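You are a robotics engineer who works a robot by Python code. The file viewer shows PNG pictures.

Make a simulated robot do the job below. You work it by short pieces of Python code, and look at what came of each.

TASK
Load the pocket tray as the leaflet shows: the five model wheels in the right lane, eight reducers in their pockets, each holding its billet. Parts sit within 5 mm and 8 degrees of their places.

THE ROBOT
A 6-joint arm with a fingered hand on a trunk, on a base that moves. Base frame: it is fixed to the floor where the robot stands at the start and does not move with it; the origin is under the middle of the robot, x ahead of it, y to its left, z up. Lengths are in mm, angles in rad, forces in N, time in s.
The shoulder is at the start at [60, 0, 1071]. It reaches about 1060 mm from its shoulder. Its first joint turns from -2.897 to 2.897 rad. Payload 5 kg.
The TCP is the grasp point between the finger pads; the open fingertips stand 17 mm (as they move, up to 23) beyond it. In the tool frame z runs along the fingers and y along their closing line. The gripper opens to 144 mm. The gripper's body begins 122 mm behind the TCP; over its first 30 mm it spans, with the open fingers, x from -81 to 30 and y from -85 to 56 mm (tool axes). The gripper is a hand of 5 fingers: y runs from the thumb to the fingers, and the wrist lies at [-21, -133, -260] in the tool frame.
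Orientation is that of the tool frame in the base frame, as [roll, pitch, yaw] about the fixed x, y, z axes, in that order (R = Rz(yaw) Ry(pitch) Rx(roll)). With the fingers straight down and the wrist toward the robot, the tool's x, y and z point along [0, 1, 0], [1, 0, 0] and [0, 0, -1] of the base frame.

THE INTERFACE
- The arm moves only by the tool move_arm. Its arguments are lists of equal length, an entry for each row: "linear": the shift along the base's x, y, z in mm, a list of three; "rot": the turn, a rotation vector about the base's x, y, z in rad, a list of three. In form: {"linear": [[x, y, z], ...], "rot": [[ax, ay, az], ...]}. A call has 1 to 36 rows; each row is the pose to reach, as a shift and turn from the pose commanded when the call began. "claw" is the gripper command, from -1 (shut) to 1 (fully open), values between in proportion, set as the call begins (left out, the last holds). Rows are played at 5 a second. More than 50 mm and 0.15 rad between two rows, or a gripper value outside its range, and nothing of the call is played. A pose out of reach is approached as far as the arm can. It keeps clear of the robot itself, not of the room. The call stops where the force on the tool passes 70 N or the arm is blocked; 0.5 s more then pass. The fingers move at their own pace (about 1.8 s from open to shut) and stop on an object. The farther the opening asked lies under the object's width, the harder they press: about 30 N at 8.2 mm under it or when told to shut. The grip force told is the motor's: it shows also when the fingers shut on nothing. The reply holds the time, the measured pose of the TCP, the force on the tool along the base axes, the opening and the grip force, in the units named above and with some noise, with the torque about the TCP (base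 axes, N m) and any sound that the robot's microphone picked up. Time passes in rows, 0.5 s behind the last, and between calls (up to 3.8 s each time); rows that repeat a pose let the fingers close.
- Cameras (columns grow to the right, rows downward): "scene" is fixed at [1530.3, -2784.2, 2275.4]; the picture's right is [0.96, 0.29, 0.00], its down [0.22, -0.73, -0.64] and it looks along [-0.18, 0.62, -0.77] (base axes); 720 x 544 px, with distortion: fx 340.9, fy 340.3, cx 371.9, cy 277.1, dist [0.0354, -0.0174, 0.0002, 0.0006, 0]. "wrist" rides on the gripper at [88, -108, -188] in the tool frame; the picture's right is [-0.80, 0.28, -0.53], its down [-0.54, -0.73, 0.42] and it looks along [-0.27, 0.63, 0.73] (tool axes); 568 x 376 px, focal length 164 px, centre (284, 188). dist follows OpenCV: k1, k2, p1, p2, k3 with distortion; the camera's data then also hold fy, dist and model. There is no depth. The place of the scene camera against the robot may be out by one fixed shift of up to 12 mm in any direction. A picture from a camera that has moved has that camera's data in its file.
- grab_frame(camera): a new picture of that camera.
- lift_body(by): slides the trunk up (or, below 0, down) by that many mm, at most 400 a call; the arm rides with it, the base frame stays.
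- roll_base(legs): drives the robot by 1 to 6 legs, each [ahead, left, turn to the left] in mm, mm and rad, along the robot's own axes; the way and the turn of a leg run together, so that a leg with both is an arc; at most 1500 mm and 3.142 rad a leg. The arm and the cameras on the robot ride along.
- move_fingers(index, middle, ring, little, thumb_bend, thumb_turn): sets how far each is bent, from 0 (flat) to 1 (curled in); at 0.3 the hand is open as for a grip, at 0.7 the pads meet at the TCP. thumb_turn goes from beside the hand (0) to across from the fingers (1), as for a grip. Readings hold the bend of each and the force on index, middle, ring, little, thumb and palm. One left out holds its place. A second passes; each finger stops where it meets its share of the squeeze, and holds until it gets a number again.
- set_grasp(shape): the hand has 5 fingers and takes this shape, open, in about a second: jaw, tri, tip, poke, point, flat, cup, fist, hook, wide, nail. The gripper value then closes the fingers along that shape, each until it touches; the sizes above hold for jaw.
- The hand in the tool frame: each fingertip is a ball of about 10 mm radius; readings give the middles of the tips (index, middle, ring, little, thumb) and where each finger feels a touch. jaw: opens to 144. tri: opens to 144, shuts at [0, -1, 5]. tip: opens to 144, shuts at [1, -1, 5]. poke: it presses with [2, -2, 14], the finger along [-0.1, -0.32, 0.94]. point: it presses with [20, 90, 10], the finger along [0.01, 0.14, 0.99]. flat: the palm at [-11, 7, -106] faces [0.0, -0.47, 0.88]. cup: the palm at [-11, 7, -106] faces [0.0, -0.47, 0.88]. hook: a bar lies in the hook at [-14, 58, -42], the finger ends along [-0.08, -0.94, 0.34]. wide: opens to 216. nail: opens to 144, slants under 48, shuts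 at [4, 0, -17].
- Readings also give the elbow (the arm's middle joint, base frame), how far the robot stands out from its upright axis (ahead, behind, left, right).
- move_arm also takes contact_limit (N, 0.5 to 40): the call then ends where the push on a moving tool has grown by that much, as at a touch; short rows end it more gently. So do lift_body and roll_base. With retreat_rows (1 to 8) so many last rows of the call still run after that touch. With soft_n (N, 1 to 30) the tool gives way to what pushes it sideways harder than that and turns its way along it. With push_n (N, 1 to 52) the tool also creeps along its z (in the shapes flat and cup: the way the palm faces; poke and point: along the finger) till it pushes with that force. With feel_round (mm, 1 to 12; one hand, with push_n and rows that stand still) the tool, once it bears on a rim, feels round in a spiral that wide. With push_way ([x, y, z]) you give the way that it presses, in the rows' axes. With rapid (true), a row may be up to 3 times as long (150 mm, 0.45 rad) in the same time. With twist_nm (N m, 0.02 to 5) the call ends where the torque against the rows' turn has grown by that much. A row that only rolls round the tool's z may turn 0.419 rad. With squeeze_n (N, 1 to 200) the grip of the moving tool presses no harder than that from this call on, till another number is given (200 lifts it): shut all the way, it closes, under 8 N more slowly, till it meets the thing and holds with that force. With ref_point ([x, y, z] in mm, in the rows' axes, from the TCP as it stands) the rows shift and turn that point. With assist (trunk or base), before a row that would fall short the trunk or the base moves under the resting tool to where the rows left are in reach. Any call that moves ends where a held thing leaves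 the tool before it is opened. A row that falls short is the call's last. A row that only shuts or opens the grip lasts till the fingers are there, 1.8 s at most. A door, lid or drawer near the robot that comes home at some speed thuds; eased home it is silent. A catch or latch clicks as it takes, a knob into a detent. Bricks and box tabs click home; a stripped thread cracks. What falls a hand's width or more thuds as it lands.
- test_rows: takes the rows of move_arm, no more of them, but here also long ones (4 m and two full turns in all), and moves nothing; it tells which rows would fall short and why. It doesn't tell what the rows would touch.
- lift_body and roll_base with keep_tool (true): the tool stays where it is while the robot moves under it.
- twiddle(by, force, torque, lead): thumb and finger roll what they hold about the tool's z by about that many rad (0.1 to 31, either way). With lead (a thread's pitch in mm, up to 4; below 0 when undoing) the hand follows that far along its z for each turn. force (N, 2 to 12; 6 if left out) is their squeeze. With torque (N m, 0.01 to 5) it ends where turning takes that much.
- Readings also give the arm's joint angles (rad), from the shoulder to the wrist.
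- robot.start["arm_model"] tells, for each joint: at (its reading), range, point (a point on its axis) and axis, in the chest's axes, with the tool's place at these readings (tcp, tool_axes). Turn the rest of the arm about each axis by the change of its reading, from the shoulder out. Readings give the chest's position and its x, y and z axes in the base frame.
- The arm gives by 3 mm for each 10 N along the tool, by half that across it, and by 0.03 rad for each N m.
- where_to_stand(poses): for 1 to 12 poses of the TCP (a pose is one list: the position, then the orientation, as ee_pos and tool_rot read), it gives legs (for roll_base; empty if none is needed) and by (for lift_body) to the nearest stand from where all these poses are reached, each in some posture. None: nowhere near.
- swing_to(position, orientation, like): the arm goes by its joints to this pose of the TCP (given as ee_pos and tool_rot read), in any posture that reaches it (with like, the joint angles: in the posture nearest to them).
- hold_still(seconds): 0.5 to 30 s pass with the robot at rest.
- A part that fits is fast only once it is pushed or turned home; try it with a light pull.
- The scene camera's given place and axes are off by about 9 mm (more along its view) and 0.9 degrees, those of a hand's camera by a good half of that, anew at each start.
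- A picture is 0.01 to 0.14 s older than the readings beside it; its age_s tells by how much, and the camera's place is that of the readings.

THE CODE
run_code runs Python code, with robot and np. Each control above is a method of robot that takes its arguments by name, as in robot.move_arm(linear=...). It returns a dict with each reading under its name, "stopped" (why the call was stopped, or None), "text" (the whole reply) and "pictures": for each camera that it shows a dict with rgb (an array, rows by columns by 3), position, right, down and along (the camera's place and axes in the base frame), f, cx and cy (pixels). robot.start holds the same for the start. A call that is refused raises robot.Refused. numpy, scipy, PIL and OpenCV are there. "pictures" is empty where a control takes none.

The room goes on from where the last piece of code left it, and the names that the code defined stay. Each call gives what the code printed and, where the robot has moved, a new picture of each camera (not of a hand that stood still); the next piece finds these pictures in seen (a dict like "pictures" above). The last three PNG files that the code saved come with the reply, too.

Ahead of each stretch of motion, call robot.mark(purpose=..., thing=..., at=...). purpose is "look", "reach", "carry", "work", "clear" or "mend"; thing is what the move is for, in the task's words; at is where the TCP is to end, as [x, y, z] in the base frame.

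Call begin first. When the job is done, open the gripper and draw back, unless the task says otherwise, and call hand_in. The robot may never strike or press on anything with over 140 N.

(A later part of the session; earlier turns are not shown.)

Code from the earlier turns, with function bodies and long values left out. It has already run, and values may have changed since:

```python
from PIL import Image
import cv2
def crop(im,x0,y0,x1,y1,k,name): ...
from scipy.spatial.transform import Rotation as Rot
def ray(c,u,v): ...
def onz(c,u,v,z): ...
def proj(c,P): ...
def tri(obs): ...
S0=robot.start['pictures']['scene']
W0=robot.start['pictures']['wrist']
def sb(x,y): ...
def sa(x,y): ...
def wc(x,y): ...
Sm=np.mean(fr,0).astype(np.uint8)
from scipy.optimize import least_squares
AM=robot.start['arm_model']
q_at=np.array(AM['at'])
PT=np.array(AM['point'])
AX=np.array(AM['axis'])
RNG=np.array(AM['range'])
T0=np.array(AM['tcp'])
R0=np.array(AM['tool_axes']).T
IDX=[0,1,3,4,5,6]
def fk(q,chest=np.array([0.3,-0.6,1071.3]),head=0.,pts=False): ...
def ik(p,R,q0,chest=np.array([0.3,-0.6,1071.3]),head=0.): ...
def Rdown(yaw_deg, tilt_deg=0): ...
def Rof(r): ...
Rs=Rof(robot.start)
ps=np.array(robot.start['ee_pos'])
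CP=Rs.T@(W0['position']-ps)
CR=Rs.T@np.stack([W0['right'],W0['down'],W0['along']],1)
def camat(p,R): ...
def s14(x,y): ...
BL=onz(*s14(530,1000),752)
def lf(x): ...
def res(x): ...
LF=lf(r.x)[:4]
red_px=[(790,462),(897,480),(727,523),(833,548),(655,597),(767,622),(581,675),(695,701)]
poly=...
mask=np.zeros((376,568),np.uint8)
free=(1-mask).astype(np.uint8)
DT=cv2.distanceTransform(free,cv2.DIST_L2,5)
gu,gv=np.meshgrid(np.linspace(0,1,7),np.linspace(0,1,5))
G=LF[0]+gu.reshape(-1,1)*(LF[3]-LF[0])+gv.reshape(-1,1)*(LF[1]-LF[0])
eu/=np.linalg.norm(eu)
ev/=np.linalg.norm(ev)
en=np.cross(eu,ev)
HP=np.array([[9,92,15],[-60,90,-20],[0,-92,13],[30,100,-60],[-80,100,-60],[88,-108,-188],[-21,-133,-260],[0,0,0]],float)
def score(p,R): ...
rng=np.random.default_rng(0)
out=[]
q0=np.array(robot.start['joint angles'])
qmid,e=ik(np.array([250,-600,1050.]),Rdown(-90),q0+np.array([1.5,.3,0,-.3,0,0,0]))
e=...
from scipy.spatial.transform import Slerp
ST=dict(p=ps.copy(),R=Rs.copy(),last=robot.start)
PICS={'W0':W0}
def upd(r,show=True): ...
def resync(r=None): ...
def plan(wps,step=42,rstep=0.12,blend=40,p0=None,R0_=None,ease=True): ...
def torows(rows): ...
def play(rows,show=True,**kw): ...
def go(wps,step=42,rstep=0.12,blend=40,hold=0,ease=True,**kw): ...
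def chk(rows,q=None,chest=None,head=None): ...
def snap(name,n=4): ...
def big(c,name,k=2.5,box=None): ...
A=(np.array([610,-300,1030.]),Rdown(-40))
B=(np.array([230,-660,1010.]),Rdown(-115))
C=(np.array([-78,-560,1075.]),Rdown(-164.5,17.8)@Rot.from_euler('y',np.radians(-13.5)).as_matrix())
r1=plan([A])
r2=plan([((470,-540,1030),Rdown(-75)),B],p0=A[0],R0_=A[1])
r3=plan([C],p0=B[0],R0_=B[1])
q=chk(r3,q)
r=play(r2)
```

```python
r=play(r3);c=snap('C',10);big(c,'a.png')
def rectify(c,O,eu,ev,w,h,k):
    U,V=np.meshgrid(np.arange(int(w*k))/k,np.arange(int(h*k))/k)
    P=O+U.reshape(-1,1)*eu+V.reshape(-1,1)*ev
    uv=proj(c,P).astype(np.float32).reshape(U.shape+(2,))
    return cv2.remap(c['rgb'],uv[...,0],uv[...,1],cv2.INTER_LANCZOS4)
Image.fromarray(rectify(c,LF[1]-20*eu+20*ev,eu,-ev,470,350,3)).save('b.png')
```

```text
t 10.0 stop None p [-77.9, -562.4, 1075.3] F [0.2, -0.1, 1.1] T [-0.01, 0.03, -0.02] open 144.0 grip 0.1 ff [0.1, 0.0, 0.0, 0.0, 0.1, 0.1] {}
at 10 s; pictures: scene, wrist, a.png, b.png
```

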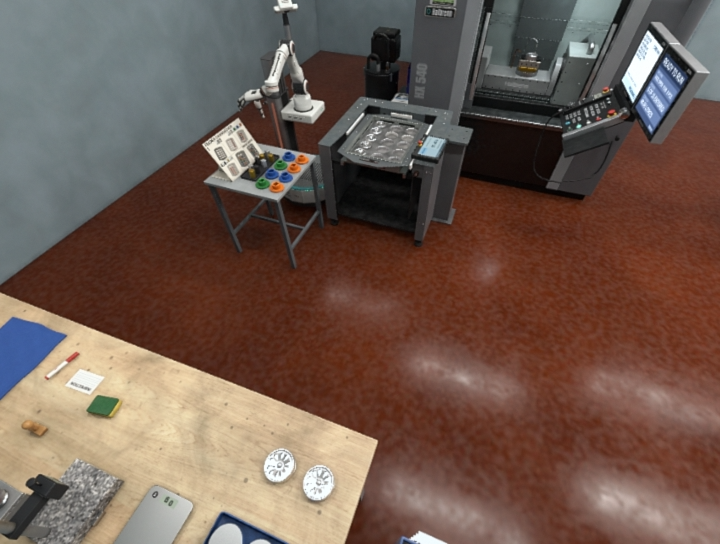

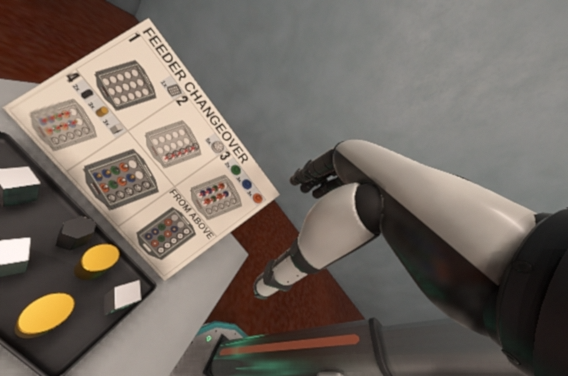

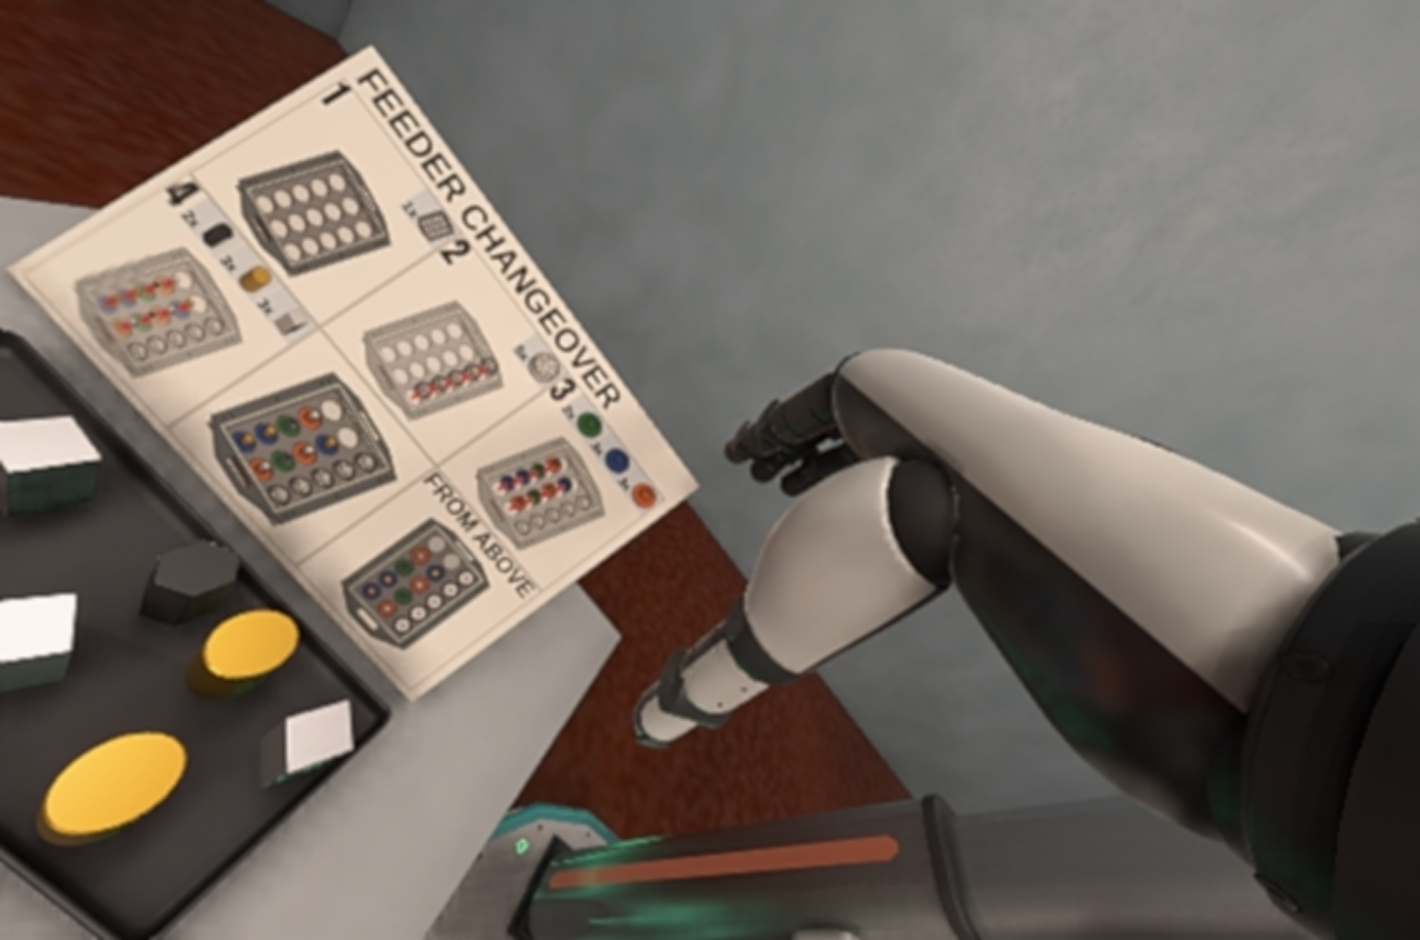

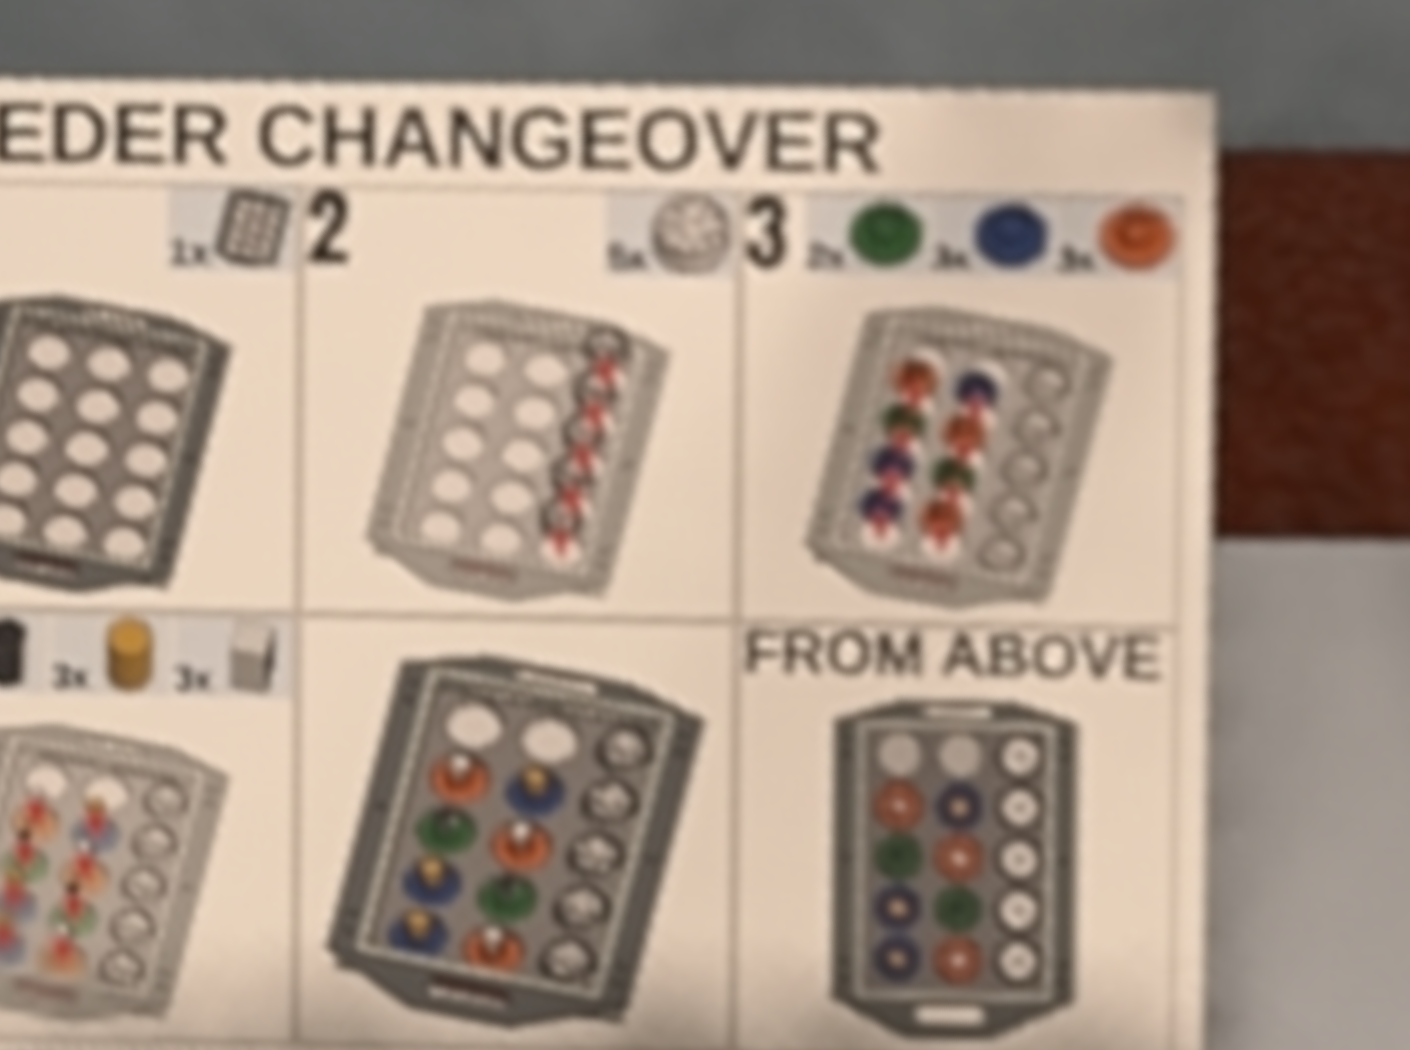

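```python
np.set_printoptions(precision=1)
def w25(n,x,y): return (PICS[n],(x+.5)/2.5-.5,(y+.5)/2.5-.5)
print('TL',tri([w25('C',373,44),s14(95,485),w25('B',976,362)]))
print('TR',tri([w25('C',698,487),s14(608,103)]))
print('BL',tri([w25('C',7,269),s14(530,1000)]))
print('BR',tri([w25('C',413,700),w25('B',808,688)]))
print('table corners')
print(tri([w25('C',621,637),w25('B',932,797)]))
print(tri([w25('A',1002,668),w25('B',545,290),sa(700,805)]))
print(tri([w25('B',369,904),sa(1008,447)]))
def top(c,x0,x1,y0,y1,z,k):
    # picture: right=+x, up=+y
    return rectify(c,np.array([x0,y1,z]),np.array([1.,0,0]),np.array([0,-1.,0]),x1-x0,y1-y0,k)
print('wheel2',tri([wc(745,520),w25('A',112,550)]),'wheel5',tri([wc(918,650),w25('A',630,525)]))
print('screw',tri([wc(938,736),w25('A',670,629)]),tri([wc(956,749),w25('A',702,622)]))
print('screw tbl',tri([wc(874,796),w25('A',524,865)]))
ims=[top(c,560,1200,-560,360,820,0.9) for c in (W0,PICS['A'],dict(S0,rgb=Sm))]
Image.fromarray(np.hstack(ims)).save('a.png')
```

```text
TL (array([-242.8, -979.9, 1034.1]), [1.8, 6.2, 4.6])
TR (array([-193.7, -571.3, 1045.1]), [9.1, 9.1])
BL (array([ -92.5, -987.1,  780.7]), [1.0, 1.0])
BR (array([ -65.5, -582.6,  763.8]), [1.7, 1.7])
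table corners
(array([-261.1, -439. ,  762.5]), [1.0, 1.0])
(array([  314.7, -1087. ,   769.9]), [3.4, 8.1, 4.9])
(array([ 359.1, -490.9,  785. ]), [7.2, 7.2])
wheel2 (array([735.6,  -9.6, 779.1]), [0.0, 0.0]) wheel5 (array([ 700.4, -375.4,  790.4]), [0.7, 0.7])
screw (array([ 578.5, -379.8,  813.9]), [0.2, 0.2]) (array([ 575.1, -420. ,  813.3]), [0.2, 0.2])
screw tbl (array([ 468.8, -217. ,  846.3]), [0.5, 0.5])
at 10 s; pictures: a.png
```

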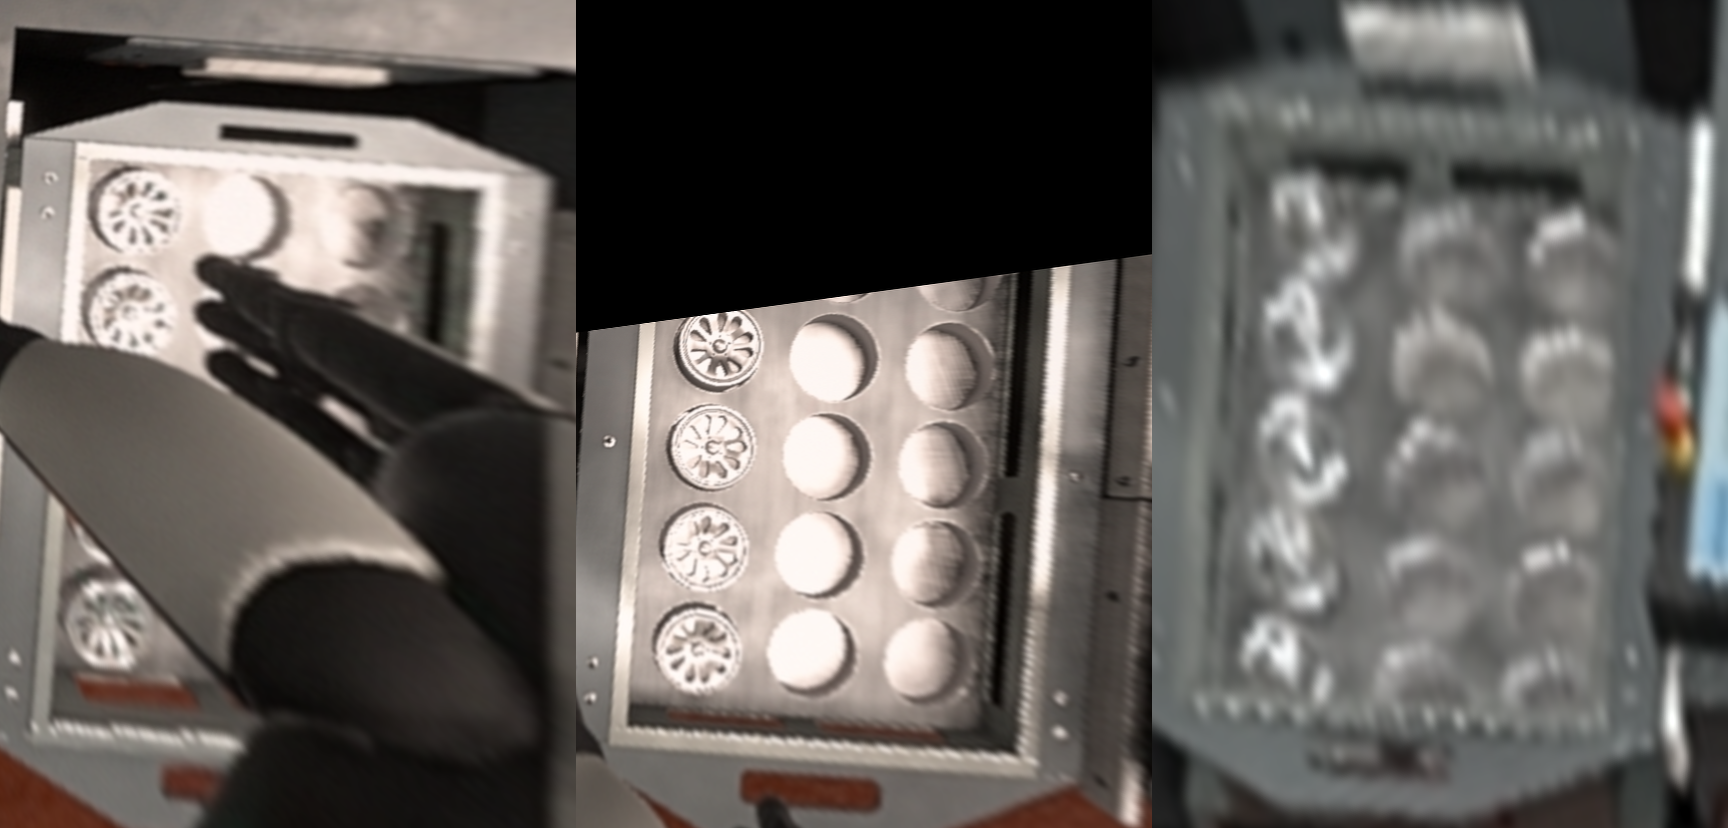

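```python
def lf2(x):
    yaw,lean,w,h=x[3:]
    u=np.array([-np.sin(yaw),np.cos(yaw),0]);n=np.array([np.cos(yaw),np.sin(yaw),0]);v=-n*np.sin(lean)+np.array([0,0,np.cos(lean)])
    B=x[:3];return np.array([B,B+h*v,B+h*v+w*u,B+w*u])
obs=[(0,w25('C',7,269)),(1,w25('C',373,44)),(2,w25('C',698,487)),(3,w25('C',413,700)),(1,w25('B',976,362)),(3,w25('B',808,688))]
r=least_squares(lambda x:np.concatenate([proj(o[0],lf2(x)[i])[0]-o[1:] for i,o in obs]),[-92,-987,770,-.07,.52,410,300]);print(r.x.round(3).tolist(),r.fun)
LF=lf2(r.x);print(LF);LW,LH=r.x[5:]
eu=(LF[3]-LF[0]);eu/=np.linalg.norm(eu);ev=(LF[1]-LF[0]);ev/=np.linalg.norm(ev);en=np.cross(eu,ev)
gu,gv=np.meshgrid(np.r_[0.42,0.58,0.75,0.88],np.r_[0.08,0.2,0.33])
G=LF[0]+gu.reshape(-1,1)*(LF[3]-LF[0])+gv.reshape(-1,1)*(LF[1]-LF[0])
HP=np.array([[9,82,5,12],[-60,80,-27,12],[0,-83,3,12],[10,85,-60,15],[-65,85,-60,15],[88,-108,-188,35],[-21,-133,-260,65],[-20,-30,-140,55],[0,-70,-70,20]],float)
def score2(p,R):
    c=camat(p,R)
    if ((G-c['position'])@c['along']).min()<30: return None
    uv=proj(c,G)
    if uv.min()<12 or uv[:,0].max()>556 or uv[:,1].max()>364: return None
    if DT[uv[:,1].astype(int),uv[:,0].astype(int)].min()<10: return None
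    H=p+HP[:,:3]@R.T;L=H-LF[0]
    d=np.linalg.norm(np.c_[L@eu-np.clip(L@eu,0,LW),L@ev-np.clip(L@ev,0,LH),np.maximum(L@en,0)],axis=1)-HP[:,3]
    if d.min()<45 or (H[:,2]-HP[:,3]).min()<880: return None
    J=np.stack([proj(c,G+eu)-uv,proj(c,G+ev)-uv],2)
    s=np.linalg.svd(J,compute_uv=False)[:,1]
    return 0.5*s.min()+0.5*s.mean()
out=[]
for i in range(150000):
    R=Rot.from_rotvec(rng.normal(0,.3,3)).as_matrix()@ST['R']
    cp=np.array([rng.uniform(-90,80),rng.uniform(-800,-580),rng.uniform(900,1050)])
    p=cp-R@CP
    s=score2(p,R)
    if s: out.append((s,np.degrees(Rot.from_matrix(R@ST['R'].T).magnitude()),p,R))
out.sort(key=lambda a:-a[0]+a[1]*0.003)
print('now',score2(ST['p'],ST['R']),camat(ST['p'],ST['R'])['position'])
for o in out[:12]:
    q,e=ik(o[2],o[3],ST['last']['joint angles']);print(np.round(o[:2],2).tolist(),o[2].round(),q.round(2).tolist(),round(e,1),camat(o[2],o[3])['position'],o[3][:,2].round(2).tolist())
big(PICS['A'],'a.png',5,(0,120,290,270))
```

```text
[-101.016, -1000.391, 766.171, -0.089, 0.518, 420.352, 300.67] [ 0.4 -0.2 -0.7  0.4  0.5 -1.1 -0.7  0.4 -0.1  0.   0.4  0.9]
[[ -101.  -1000.4   766.2]
 [ -249.2  -987.2  1027.5]
 [ -212.   -568.5  1027.5]
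 [  -63.8  -581.7   766.2]]
now 0.48453814677652424 [ 101.2 -643.6 1194.5]
[0.7, 4.4] [ -91. -488.  925.] [1.46, 0.37, 0.0, 1.96, -1.46, 1.5, 1.57] 0.0 [  78.7 -585.5 1047.4] [-0.32, 0.17, -0.93]
[0.54, 31.09] [ -33. -616.  948.] [1.45, 1.14, 0.0, 0.64, -2.03, 2.76, 0.44] 0.0 [  79.4 -797.1 1037.5] [-0.2, 0.48, -0.86]
[0.55, 36.89] [ -26. -612.  947.] [1.44, 1.12, 0.0, 0.68, -2.1, 2.86, 0.55] 5.2 [  71.3 -798.2 1043.8] [-0.21, 0.43, -0.88]
[0.54, 39.47] [  16. -591.  908.] [1.46, 0.93, 0.0, 0.99, -1.35, 2.3, 1.11] 0.0 [  76.2 -765.2 1047.7] [0.05, 0.33, -0.94]
[0.5, 35.39] [  -2. -614.  925.] [1.48, 1.07, 0.0, 0.72, -1.63, 2.56, 0.71] 0.0 [  75.8 -793.8 1046.7] [0.01, 0.42, -0.91]
at 10 s; pictures: a.png
```

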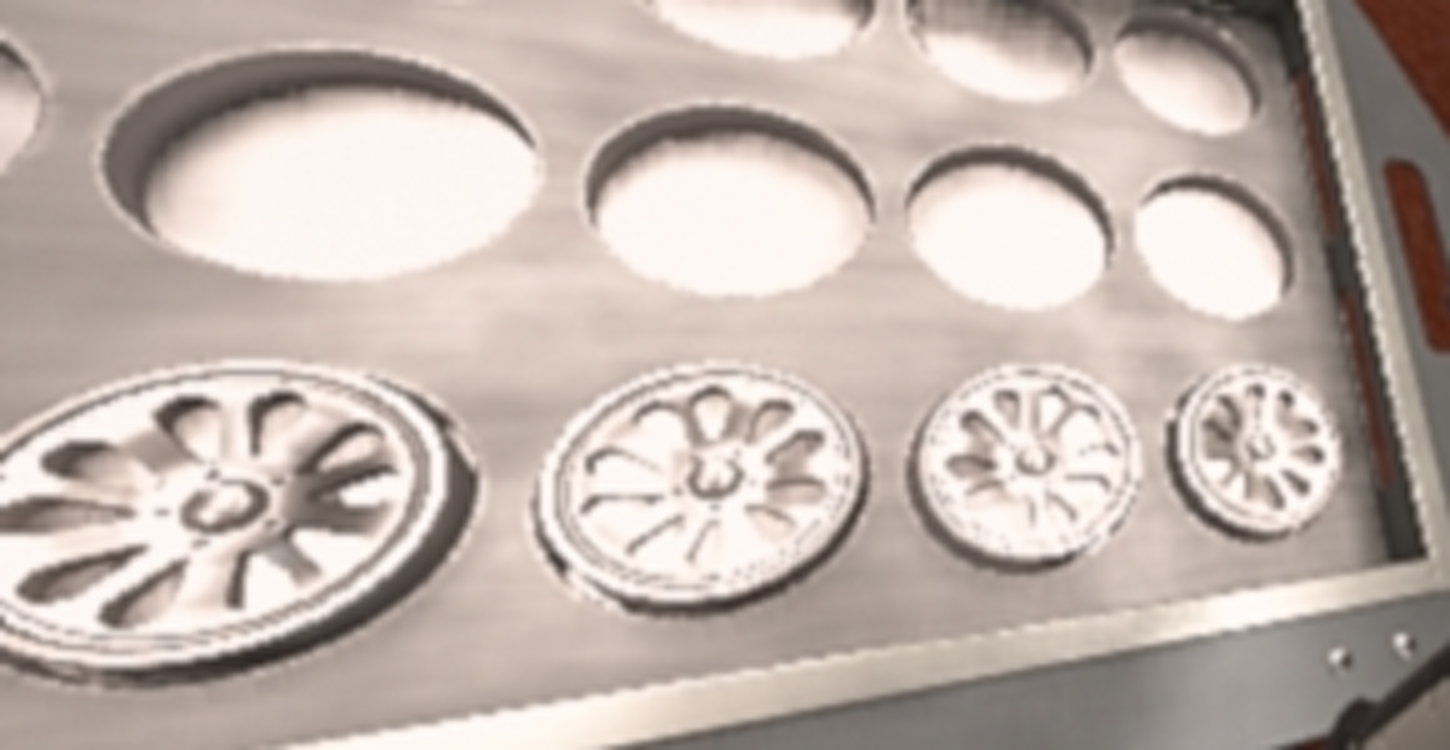

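```python
Image.fromarray(rectify(PICS['C'],LF[1],eu,-ev,LW,LH,3)).save('b.png')
gu,gv=np.meshgrid(np.r_[0.42,0.52,0.79,0.86],np.r_[0.08,0.27])
G=LF[0]+gu.reshape(-1,1)*(LF[3]-LF[0])+gv.reshape(-1,1)*(LF[1]-LF[0])
def score2(p,R):
    c=camat(p,R)
    if ((G-c['position'])@c['along']).min()<30: return None
    uv=proj(c,G)
    if uv.min()<15 or uv[:,0].max()>553 or uv[:,1].max()>361: return None
    if DT[uv[:,1].astype(int),uv[:,0].astype(int)].min()<10: return None
    H=p+HP[:,:3]@R.T;L=H-LF[0]
    d=np.linalg.norm(np.c_[L@eu-np.clip(L@eu,0,LW),L@ev-np.clip(L@ev,0,LH),np.maximum(L@en,0)],axis=1)-HP[:,3]
    if d.min()<45 or (H[:,2]-HP[:,3]).min()<865 or H[:,1].max()>-390: return None
    J=np.stack([proj(c,G+eu)-uv,proj(c,G+ev)-uv],2)
    s=np.linalg.svd(J,compute_uv=False)[:,1]
    return 0.5*s.min()+0.5*s.mean()
for lam in (0.015,0.008,0.004):
    p,R=ST['p'].copy(),ST['R'].copy();best=score2(p,R)
    for i in range(15000):
        sg=rng.choice([.2,1,2]);R2=Rot.from_rotvec(rng.normal(0,.04*sg,3)).as_matrix()@R;p2=p+R@CP+rng.normal(0,8*sg,3)-R2@CP
        s=score2(p2,R2)
        if s:
            s-=lam*np.degrees(Rot.from_matrix(R2@ST['R'].T).magnitude())
            if s>best:p,R,best=p2,R2,s
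    q,e=ik(p,R,ST['last']['joint angles']);print(score2(p,R),np.degrees(Rot.from_matrix(R@ST['R'].T).magnitude()),p.round(),q.round(2).tolist(),round(e,1),camat(p,R)['position'],R.T.round(2).tolist())
    out.append((lam,p,R))
```

```text
0.7401072280300667 2.6905084138324327 [-206. -636. 1040.] [1.66, 0.53, 0.0, 1.42, -1.5, 1.45, 1.15] 0.0 [ -21.5 -710.9 1157.1] [[0.22, -0.95, -0.2], [-0.9, -0.28, 0.33], [-0.37, 0.11, -0.92]]
0.7669689333507101 4.701172730568212 [-210. -633. 1037.] [1.67, 0.5, 0.0, 1.48, -1.5, 1.39, 1.19] 0.0 [ -22.3 -700.2 1154. ] [[0.25, -0.95, -0.2], [-0.89, -0.31, 0.34], [-0.38, 0.09, -0.92]]
0.7795747947005667 7.150345215377903 [-207. -631. 1039.] [1.66, 0.48, 0.0, 1.53, -1.54, 1.36, 1.22] 0.0 [ -13.7 -691.  1150.5] [[0.28, -0.94, -0.21], [-0.87, -0.34, 0.36], [-0.41, 0.08, -0.91]]
at 10 s; pictures: b.png
```

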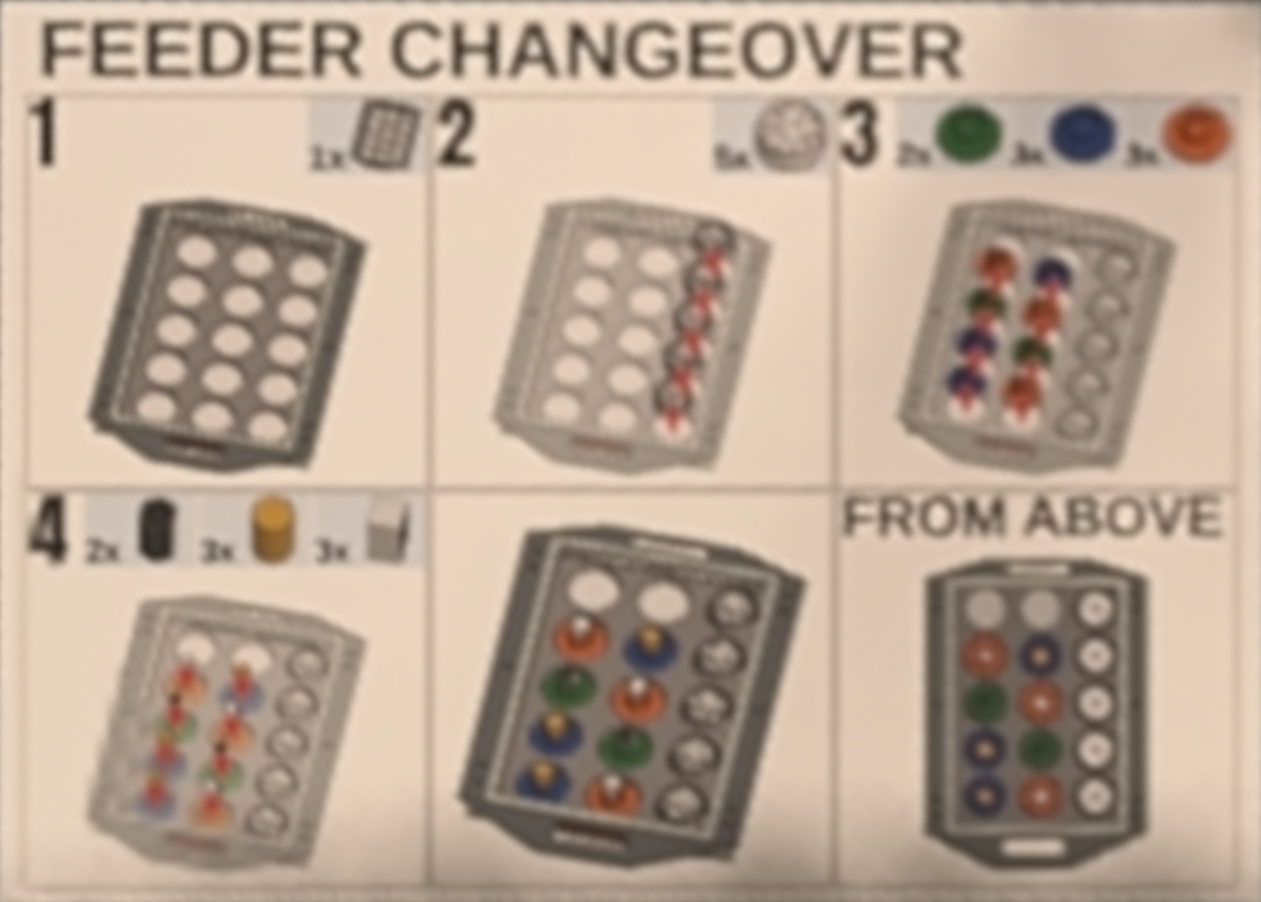

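```python
UV=np.array([[970,133],[1198,133],[568,686],[625,748],[638,700],[985,702],[1040,748],[1040,702]])/3.
G=LF[1]+UV[:,:1]*eu-UV[:,1:]*ev
def sc3(p,R,full=False):
    c=camat(p,R)
    if ((G-c['position'])@c['along']).min()<20: return None
    uv=proj(c,G)
    if uv.min()<22 or uv[:,0].max()>546 or uv[:,1].max()>354: return None
    if DT[uv[:,1].astype(int),uv[:,0].astype(int)].min()<15: return None
    H=p+HP[:,:3]@R.T;L=H-LF[0]
    d=np.linalg.norm(np.c_[L@eu-np.clip(L@eu,0,LW),L@ev-np.clip(L@ev,0,LH),np.maximum(L@en,0)],axis=1)-HP[:,3]
    if d.min()<40 or (H[:,2]-HP[:,3]).min()<850 or H[:,1].max()>-330: return None
    J=np.stack([proj(c,G+eu)-uv,proj(c,G+ev)-uv],2)
    s=np.linalg.svd(J,compute_uv=False)[:,1]
    if full: return s
    return s[0]*0.6+s[2:].mean()*0.8
cands=[]
for lam in (0.008,0.004,0.002):
  for rep in range(2):
    p,R=ST['p'].copy(),ST['R'].copy();best=sc3(p,R)
    for i in range(12000):
        sg=rng.choice([.2,1,3]);R2=Rot.from_rotvec(rng.normal(0,.04*sg,3)).as_matrix()@R;p2=p+R@CP+rng.normal(0,8*sg,3)-R2@CP
        s=sc3(p2,R2)
        if s:
            s-=lam*np.degrees(Rot.from_matrix(R2@ST['R'].T).magnitude())
            if s>best:p,R,best=p2,R2,s
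    q,e=ik(p,R,ST['last']['joint angles']);print(sc3(p,R,1).round(2).tolist(),round(np.degrees(Rot.from_matrix(R@ST['R'].T).magnitude())),p.round(),q.round(2).tolist(),round(e,1),camat(p,R)['position'],R.T.round(2).tolist())
    cands.append((p,R))
```

```text
[0.73, 0.71, 0.85, 0.86, 0.85, 0.81, 0.81, 0.81] 5 [-208. -600. 1031.] [1.66, 0.44, 0.0, 1.59, -1.54, 1.4, 1.22] 0.0 [ -17.8 -671.9 1140.8] [[0.24, -0.94, -0.24], [-0.88, -0.31, 0.35], [-0.4, 0.13, -0.91]]
[0.75, 0.73, 0.82, 0.82, 0.81, 0.78, 0.78, 0.78] 4 [-215. -578. 1029.] [1.7, 0.36, 0.0, 1.68, -1.46, 1.31, 1.25] 0.0 [ -32.7 -646.1 1153.5] [[0.26, -0.95, -0.19], [-0.9, -0.3, 0.3], [-0.34, 0.1, -0.94]]
[0.94, 0.84, 1.02, 0.98, 0.98, 0.84, 0.8, 0.81] 11 [-118. -484.  880.] [1.57, 0.41, 0.0, 1.96, -1.35, 1.33, 1.63] 0.0 [  30.4 -588.1 1022.7] [[0.09, -0.98, -0.19], [-0.98, -0.13, 0.18], [-0.2, 0.17, -0.96]]
[1.01, 0.96, 0.95, 0.93, 0.94, 0.87, 0.85, 0.86] 9 [-159. -473.  883.] [1.67, 0.32, 0.0, 2.09, -1.41, 1.11, 1.66] 0.0 [   1.  -552.6 1029.7] [[0.23, -0.96, -0.17], [-0.95, -0.26, 0.17], [-0.21, 0.13, -0.97]]
[0.68, 0.67, 0.84, 0.86, 0.85, 0.85, 0.86, 0.85] 12 [-191. -606. 1037.] [1.59, 0.46, 0.0, 1.62, -1.68, 1.47, 1.22] 0.0 [  15.  -670.2 1120.4] [[0.26, -0.91, -0.31], [-0.82, -0.38, 0.43], [-0.51, 0.14, -0.85]]
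[0.74, 0.71, 0.85, 0.85, 0.84, 0.79, 0.79, 0.78] 5 [-212. -601. 1033.] [1.68, 0.47, 0.0, 1.53, -1.48, 1.42, 1.11] 0.0 [ -27.1 -679.3 1146.5] [[0.25, -0.93, -0.27], [-0.9, -0.33, 0.3], [-0.37, 0.17, -0.91]]
at 10 s; pictures: none, as the robot has not moved
```

```python
def mk(UV):
    G=LF[1]+UV[:,:1]*eu-UV[:,1:]*ev
    def sc(p,R,full=False):
        c=camat(p,R)
        if ((G-c['position'])@c['along']).min()<20: return None
        uv=proj(c,G)
        if uv.min()<35 or uv[:,0].max()>533 or uv[:,1].max()>341: return None
        if DT[uv[:,1].astype(int),uv[:,0].astype(int)].min()<25: return None
        H=p+HP[:,:3]@R.T;L=H-LF[0]
        d=np.linalg.norm(np.c_[L@eu-np.clip(L@eu,0,LW),L@ev-np.clip(L@ev,0,LH),np.maximum(L@en,0)],axis=1)-HP[:,3]
        if d.min()<35 or (H[:,2]-HP[:,3]).min()<850 or H[:,1].max()>-330: return None
        J=np.stack([proj(c,G+eu)-uv,proj(c,G+ev)-uv],2)
        s=np.linalg.svd(J,compute_uv=False)[:,1]
        return s if full else s.mean()
    return sc
cands=[]
for UV in (np.array([[970,133]]),np.array([[157,530]]),np.array([[568,686],[625,748]])):
  sc=mk(UV/3.)
  for lam in (0.02,0.008):
    p,R=ST['p'].copy(),ST['R'].copy();best=sc(p,R) or 0
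    for i in range(10000):
        sg=rng.choice([.2,1,4]);R2=Rot.from_rotvec(rng.normal(0,.04*sg,3)).as_matrix()@R;p2=p+R@CP+rng.normal(0,8*sg,3)-R2@CP
        s=sc(p2,R2)
        if s:
            s-=lam*np.degrees(Rot.from_matrix(R2@ST['R'].T).magnitude())
            if s>best:p,R,best=p2,R2,s
    q,e=ik(p,R,ST['last']['joint angles']);print(sc(p,R,1).round(2).tolist(),round(np.degrees(Rot.from_matrix(R@ST['R'].T).magnitude())),p.round(),q.round(2).tolist(),round(e,1),camat(p,R)['position'],R.T.round(2).tolist())
    cands.append((p,R))
```

```text
[4.67] 41 [-379. -640. 1068.] [1.83, 0.66, 0.0, 1.5, -2.21, 1.37, 1.17] 0.0 [-152.7 -678.2 1042.6] [[0.19, -0.77, -0.61], [-0.5, -0.61, 0.62], [-0.84, 0.19, -0.5]]
[3.52] 22 [-341. -508.  995.] [1.86, 0.54, 0.0, 1.6, -1.68, 1.45, 0.97] 0.0 [-149.6 -622.9 1054.9] [[0.15, -0.81, -0.56], [-0.88, -0.37, 0.31], [-0.46, 0.45, -0.77]]
[0.67] 0 [-110. -507. 1029.] [1.49, 0.22, 0.0, 1.88, -1.5, 1.56, 1.31] 0.0 [  69.2 -590.2 1148.9] [[0.19, -0.96, -0.22], [-0.92, -0.25, 0.31], [-0.35, 0.14, -0.93]]
[0.96] 5 [-219. -714. 1022.] [1.65, 0.9, 0.0, 0.89, -1.58, 1.67, 0.88] 0.0 [ -32.6 -804.4 1124.9] [[0.17, -0.94, -0.28], [-0.9, -0.27, 0.36], [-0.41, 0.19, -0.89]]
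[0.71, 0.7] 0 [-141. -499. 1032.] [1.55, 0.19, 0.0, 1.91, -1.5, 1.5, 1.31] 0.0 [  38.7 -582.1 1152. ] [[0.19, -0.96, -0.22], [-0.92, -0.26, 0.31], [-0.35, 0.14, -0.93]]
[1.1, 1.07] 17 [ -78. -516.  898.] [1.42, 0.66, 0.0, 1.66, -1.53, 1.83, 1.47] 0.0 [  82.9 -652.2  992. ] [[-0.09, -0.95, -0.3], [-0.92, -0.04, 0.39], [-0.38, 0.31, -0.87]]
at 10 s; pictures: none, as the robot has not moved
```

```python
p,R=cands[1];p=p+np.array([14,0,10.])
rows=plan([((-200,-530,1085),Slerp([0,1],Rot.from_matrix([ST['R'],R]))(0.5).as_matrix()),(p,R)])
def clr(p,R):
    H=p+HP[:,:3]@R.T;L=H-LF[0]
    return (np.linalg.norm(np.c_[L@eu-np.clip(L@eu,0,LW),L@ev-np.clip(L@ev,0,LH),np.maximum(L@en,0)],axis=1)-HP[:,3]).min()
cl=[round(clr(*x)) for x in rows];print(cl);chk(rows)
if min(cl)>=38:
    robot.mark(purpose='look',thing='leaflet',at=p.tolist())
    play(rows);c=snap('D',16)
    Image.fromarray(rectify(c,LF[1],eu,-ev,LW,LH,3.3)).save('a.png')
    Image.fromarray(rectify(c,LF[1]+280*eu-20*ev,eu,-ev,150,60,10)).save('b.png')
```

```text
[67, 58, 69, 81, 71, 50, 37, 37]
err 0.0 maxdq 0.07 end [ 1.8  0.5  0.   1.6 -1.7  1.5  0.9] min [ 1.5  0.3  0.   1.6 -1.7  1.5  0.9] max [ 1.8  0.5  0.   1.6 -1.5  1.7  1.1]
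at 10 s; pictures: none, as the robot has not moved
```

```python
robot.mark(purpose='look',thing='leaflet',at=p.tolist())
play(rows);c=snap('D',16)
Image.fromarray(rectify(c,LF[1],eu,-ev,LW,LH,3.3)).save('a.png')
Image.fromarray(rectify(c,LF[1]+280*eu-20*ev,eu,-ev,150,60,10)).save('b.png')
```

```text
t 12.6 stop None p [-325.3, -509.8, 1005.0] F [0.1, 0.1, -0.5] T [-0.01, 0.03, -0.03] open 144.0 grip 0.0 ff [0.0, 0.1, 0.0, 0.0, 0.0, 0.0] {}
at 13 s; pictures: scene, wrist, a.png, b.png
```

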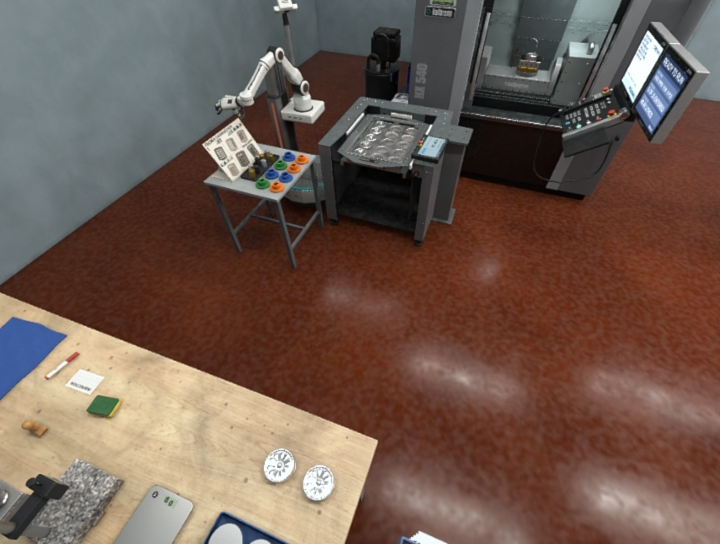

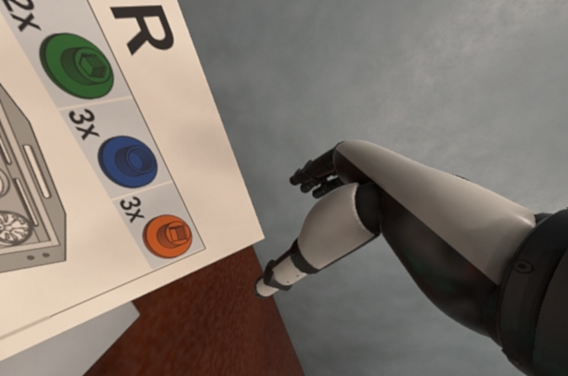

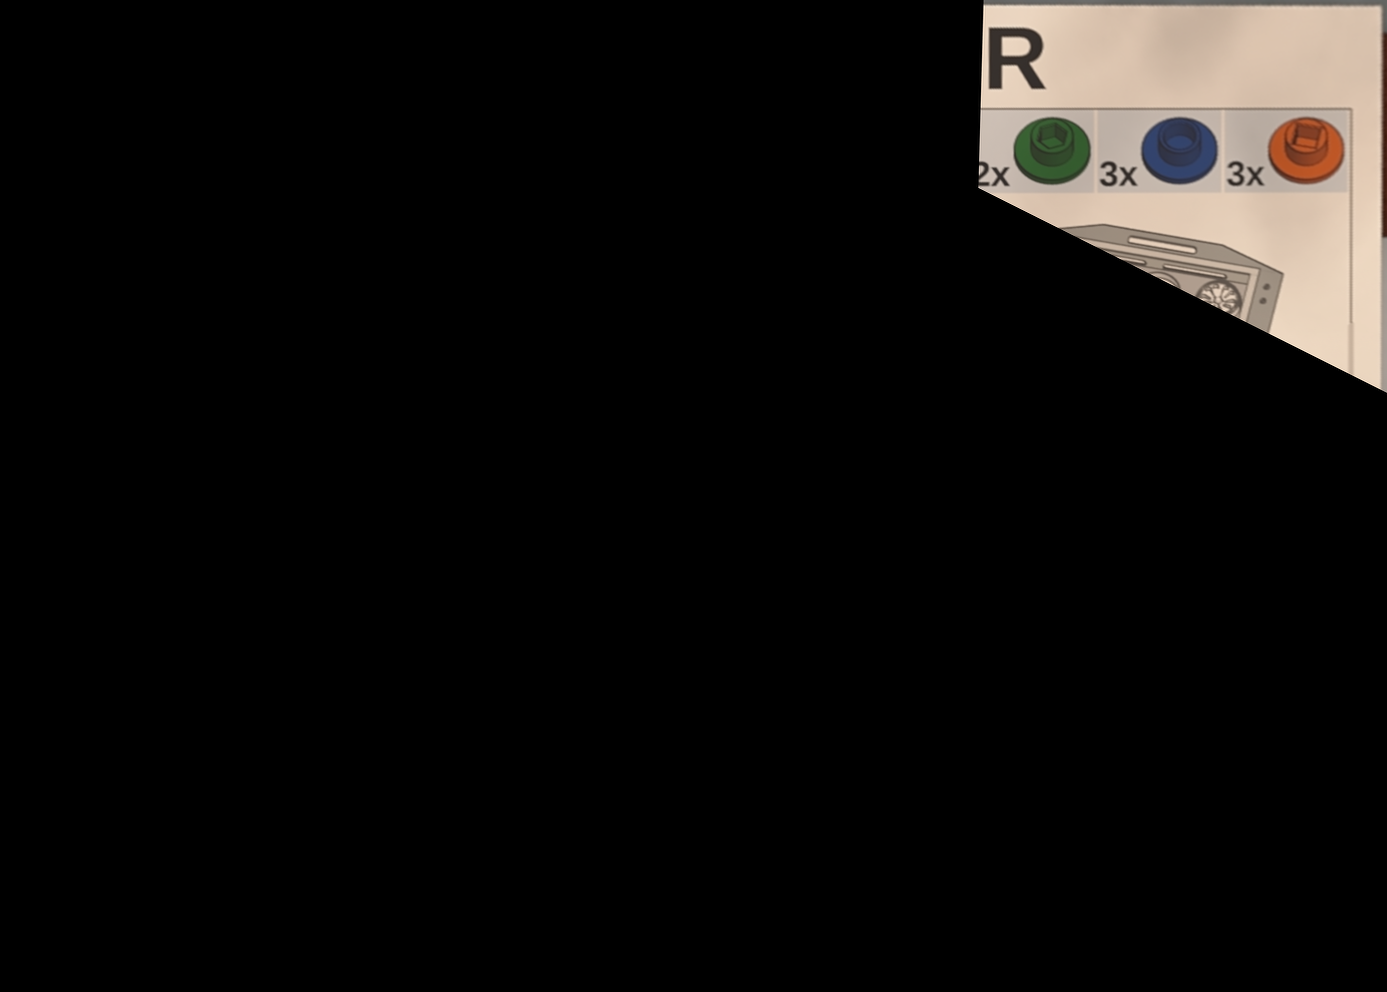

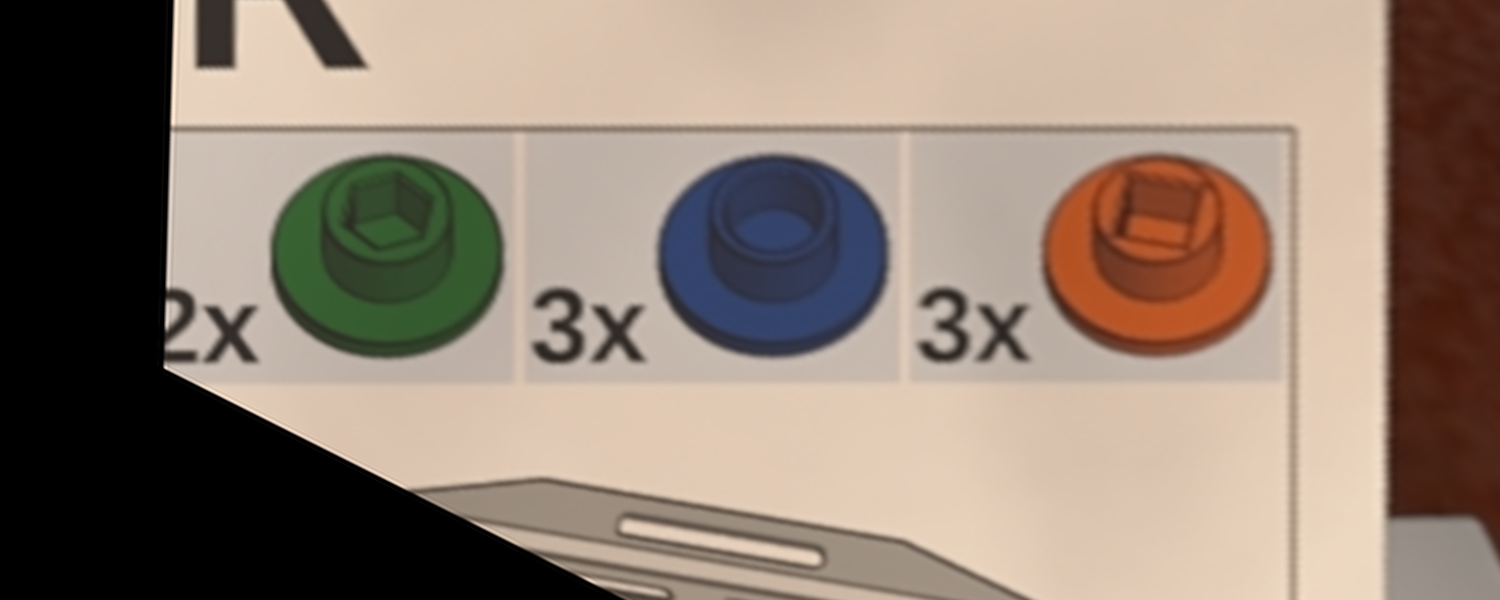

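```python
from scipy.ndimage import map_coordinates, gaussian_filter1d
CAL=np.zeros(7)
def cam(c,cal=None):
    cal=CAL if cal is None else cal
    M=np.stack([c['right'],c['down'],c['along']],1);u,_,vt=np.linalg.svd(M);M=u@vt
    M2=M@Rot.from_rotvec(np.array(cal[3:6])*1e-3).as_matrix()
    return dict(position=c['position']+M@cal[:3],right=M2[:,0],down=M2[:,1],along=M2[:,2],f=c['f']*(1+cal[6]*1e-3),cx=c['cx']-.5,cy=c['cy']-.5,rgb=c['rgb'])
def esearch(img,uv,nrm,L=4,sign=0):
    t=np.arange(-L-1.5,L+1.51,.25)
    X=uv[:,0,None]+nrm[:,0,None]*t;Y=uv[:,1,None]+nrm[:,1,None]*t
    pr=np.stack([map_coordinates(img[...,k].astype(float),[Y,X],order=1,mode='nearest') for k in range(3)],-1)
    g=gaussian_filter1d(pr,2,axis=1,order=1)*4
    m=np.linalg.norm(g,axis=-1)
    if np.any(sign): m=m*((g.sum(-1)*np.reshape(sign,(-1,1)))>=0)
    w=m*np.exp(-.5*(t/(L*0.9))**2)*(np.abs(t)<=L)
    i=np.clip(w.argmax(1),2,len(t)-3);k=np.arange(len(i))
    for _ in range(3):
        i=np.clip(i+(m[k,i+1]>m[k,i])*1-(m[k,i-1]>m[k,i])*1,1,len(t)-2)
    a,b,c_=m[k,i-1],m[k,i],m[k,i+1];d=np.clip(.5*(a-c_)/np.minimum(a-2*b+c_,-1e-6),-1,1)
    return t[i]+d*.25,b
def circ(c,r,z,n=48):
    a=np.arange(n)*2*np.pi/n
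    return np.c_[c[0]+r*np.cos(a),c[1]+r*np.sin(a),np.full(n,z)],np.c_[-np.sin(a),np.cos(a),np.zeros(n)]
def seg(A,B,n=10,m=.08):
    A=np.array(A,float);B=np.array(B,float);t=np.linspace(m,1-m,n)[:,None]
    return A+t*(B-A),np.tile((B-A)/np.linalg.norm(B-A),(n,1))
def occl(c,P,cyls):
    # True where the ray to P passes through a vertical cylinder (x,y,r,z0,z1)
    o=c['position'];bad=np.zeros(len(P),bool)
    for x,y,r,z0,z1 in cyls:
        for z in np.linspace(z0,z1,7):
            s=(z-o[2])/(P[:,2]-o[2]);Q=o[:2]+s[:,None]*(P[:,:2]-o[:2])
            bad|=(z>P[:,2]+.6)&(np.hypot(Q[:,0]-x,Q[:,1]-y)<r)
    return bad
def show(name,items,k=2.5,box=None,fn='a.png'):
    c=PICS[name];b=box or (0,0,568,376)
    im=cv2.resize(c['rgb'][b[1]:b[3],b[0]:b[2]],None,fx=k,fy=k,interpolation=cv2.INTER_CUBIC).copy()
    for uv,col in items:
        for u,v in uv:
            if abs(u)<2000 and abs(v)<2000: cv2.circle(im,(int(((u-b[0]+.5)*k-.5)*8),int(((v-b[1]+.5)*k-.5)*8)),10,col,-1,cv2.LINE_AA,3)
    if fn: Image.fromarray(im).save(fn)
    return im
# point bundle first
PTS={'TL':[('C',373,44),('B',976,362)],'BR':[('C',413,700),('B',808,688)],'TR':[('C',698,487),('D',659,594)],
'tc1':[('C',621,637),('B',932,797),('D',349,785)],'tc2':[('A',1002,668),('B',545,290)],'st':[('A',811,828),('B',379,797)],
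's1':[('W0',938,736),('A',670,629)],'s2':[('W0',956,749),('A',702,622)],'s3':[('W0',874,796),('A',524,865)],'fr':[('W0',970,735),('A',714,580)]}
for k,v in PTS.items(): print(k,tri([(cam(PICS[n]),(x+.5)/2.5-.5,(y+.5)/2.5-.5) for n,x,y in v]))
big(PICS['B'],'a.png',5,(160,105,330,330))
big(PICS['A'],'b.png',7,(300,255,450,376))
big(PICS['W0'],'c.png',7,(220,105,410,320))
```

```text
TL (array([-247.4, -983.1, 1029.7]), [0.6, 0.6])
BR (array([ -64.3, -581.4,  766.8]), [1.5, 1.5])
TR (array([-222.4, -562.8, 1019.6]), [0.3, 0.3])
tc1 (array([-266.2, -436.8,  758. ]), [3.6, 1.4, 3.7])
tc2 (array([  306.9, -1105.4,   759.1]), [3.8, 3.8])
st (array([ 342.2, -533.4,  759.7]), [21.7, 21.7])
s1 (array([ 577. , -380. ,  815.6]), [0.2, 0.2])
s2 (array([ 573.6, -420. ,  815. ]), [0.1, 0.1])
s3 (array([ 468. , -217.5,  847.5]), [0.4, 0.4])
fr (array([ 608.5, -455.5,  813.5]), [5.6, 5.6])
at 13 s; pictures: a.png, b.png, c.png
```

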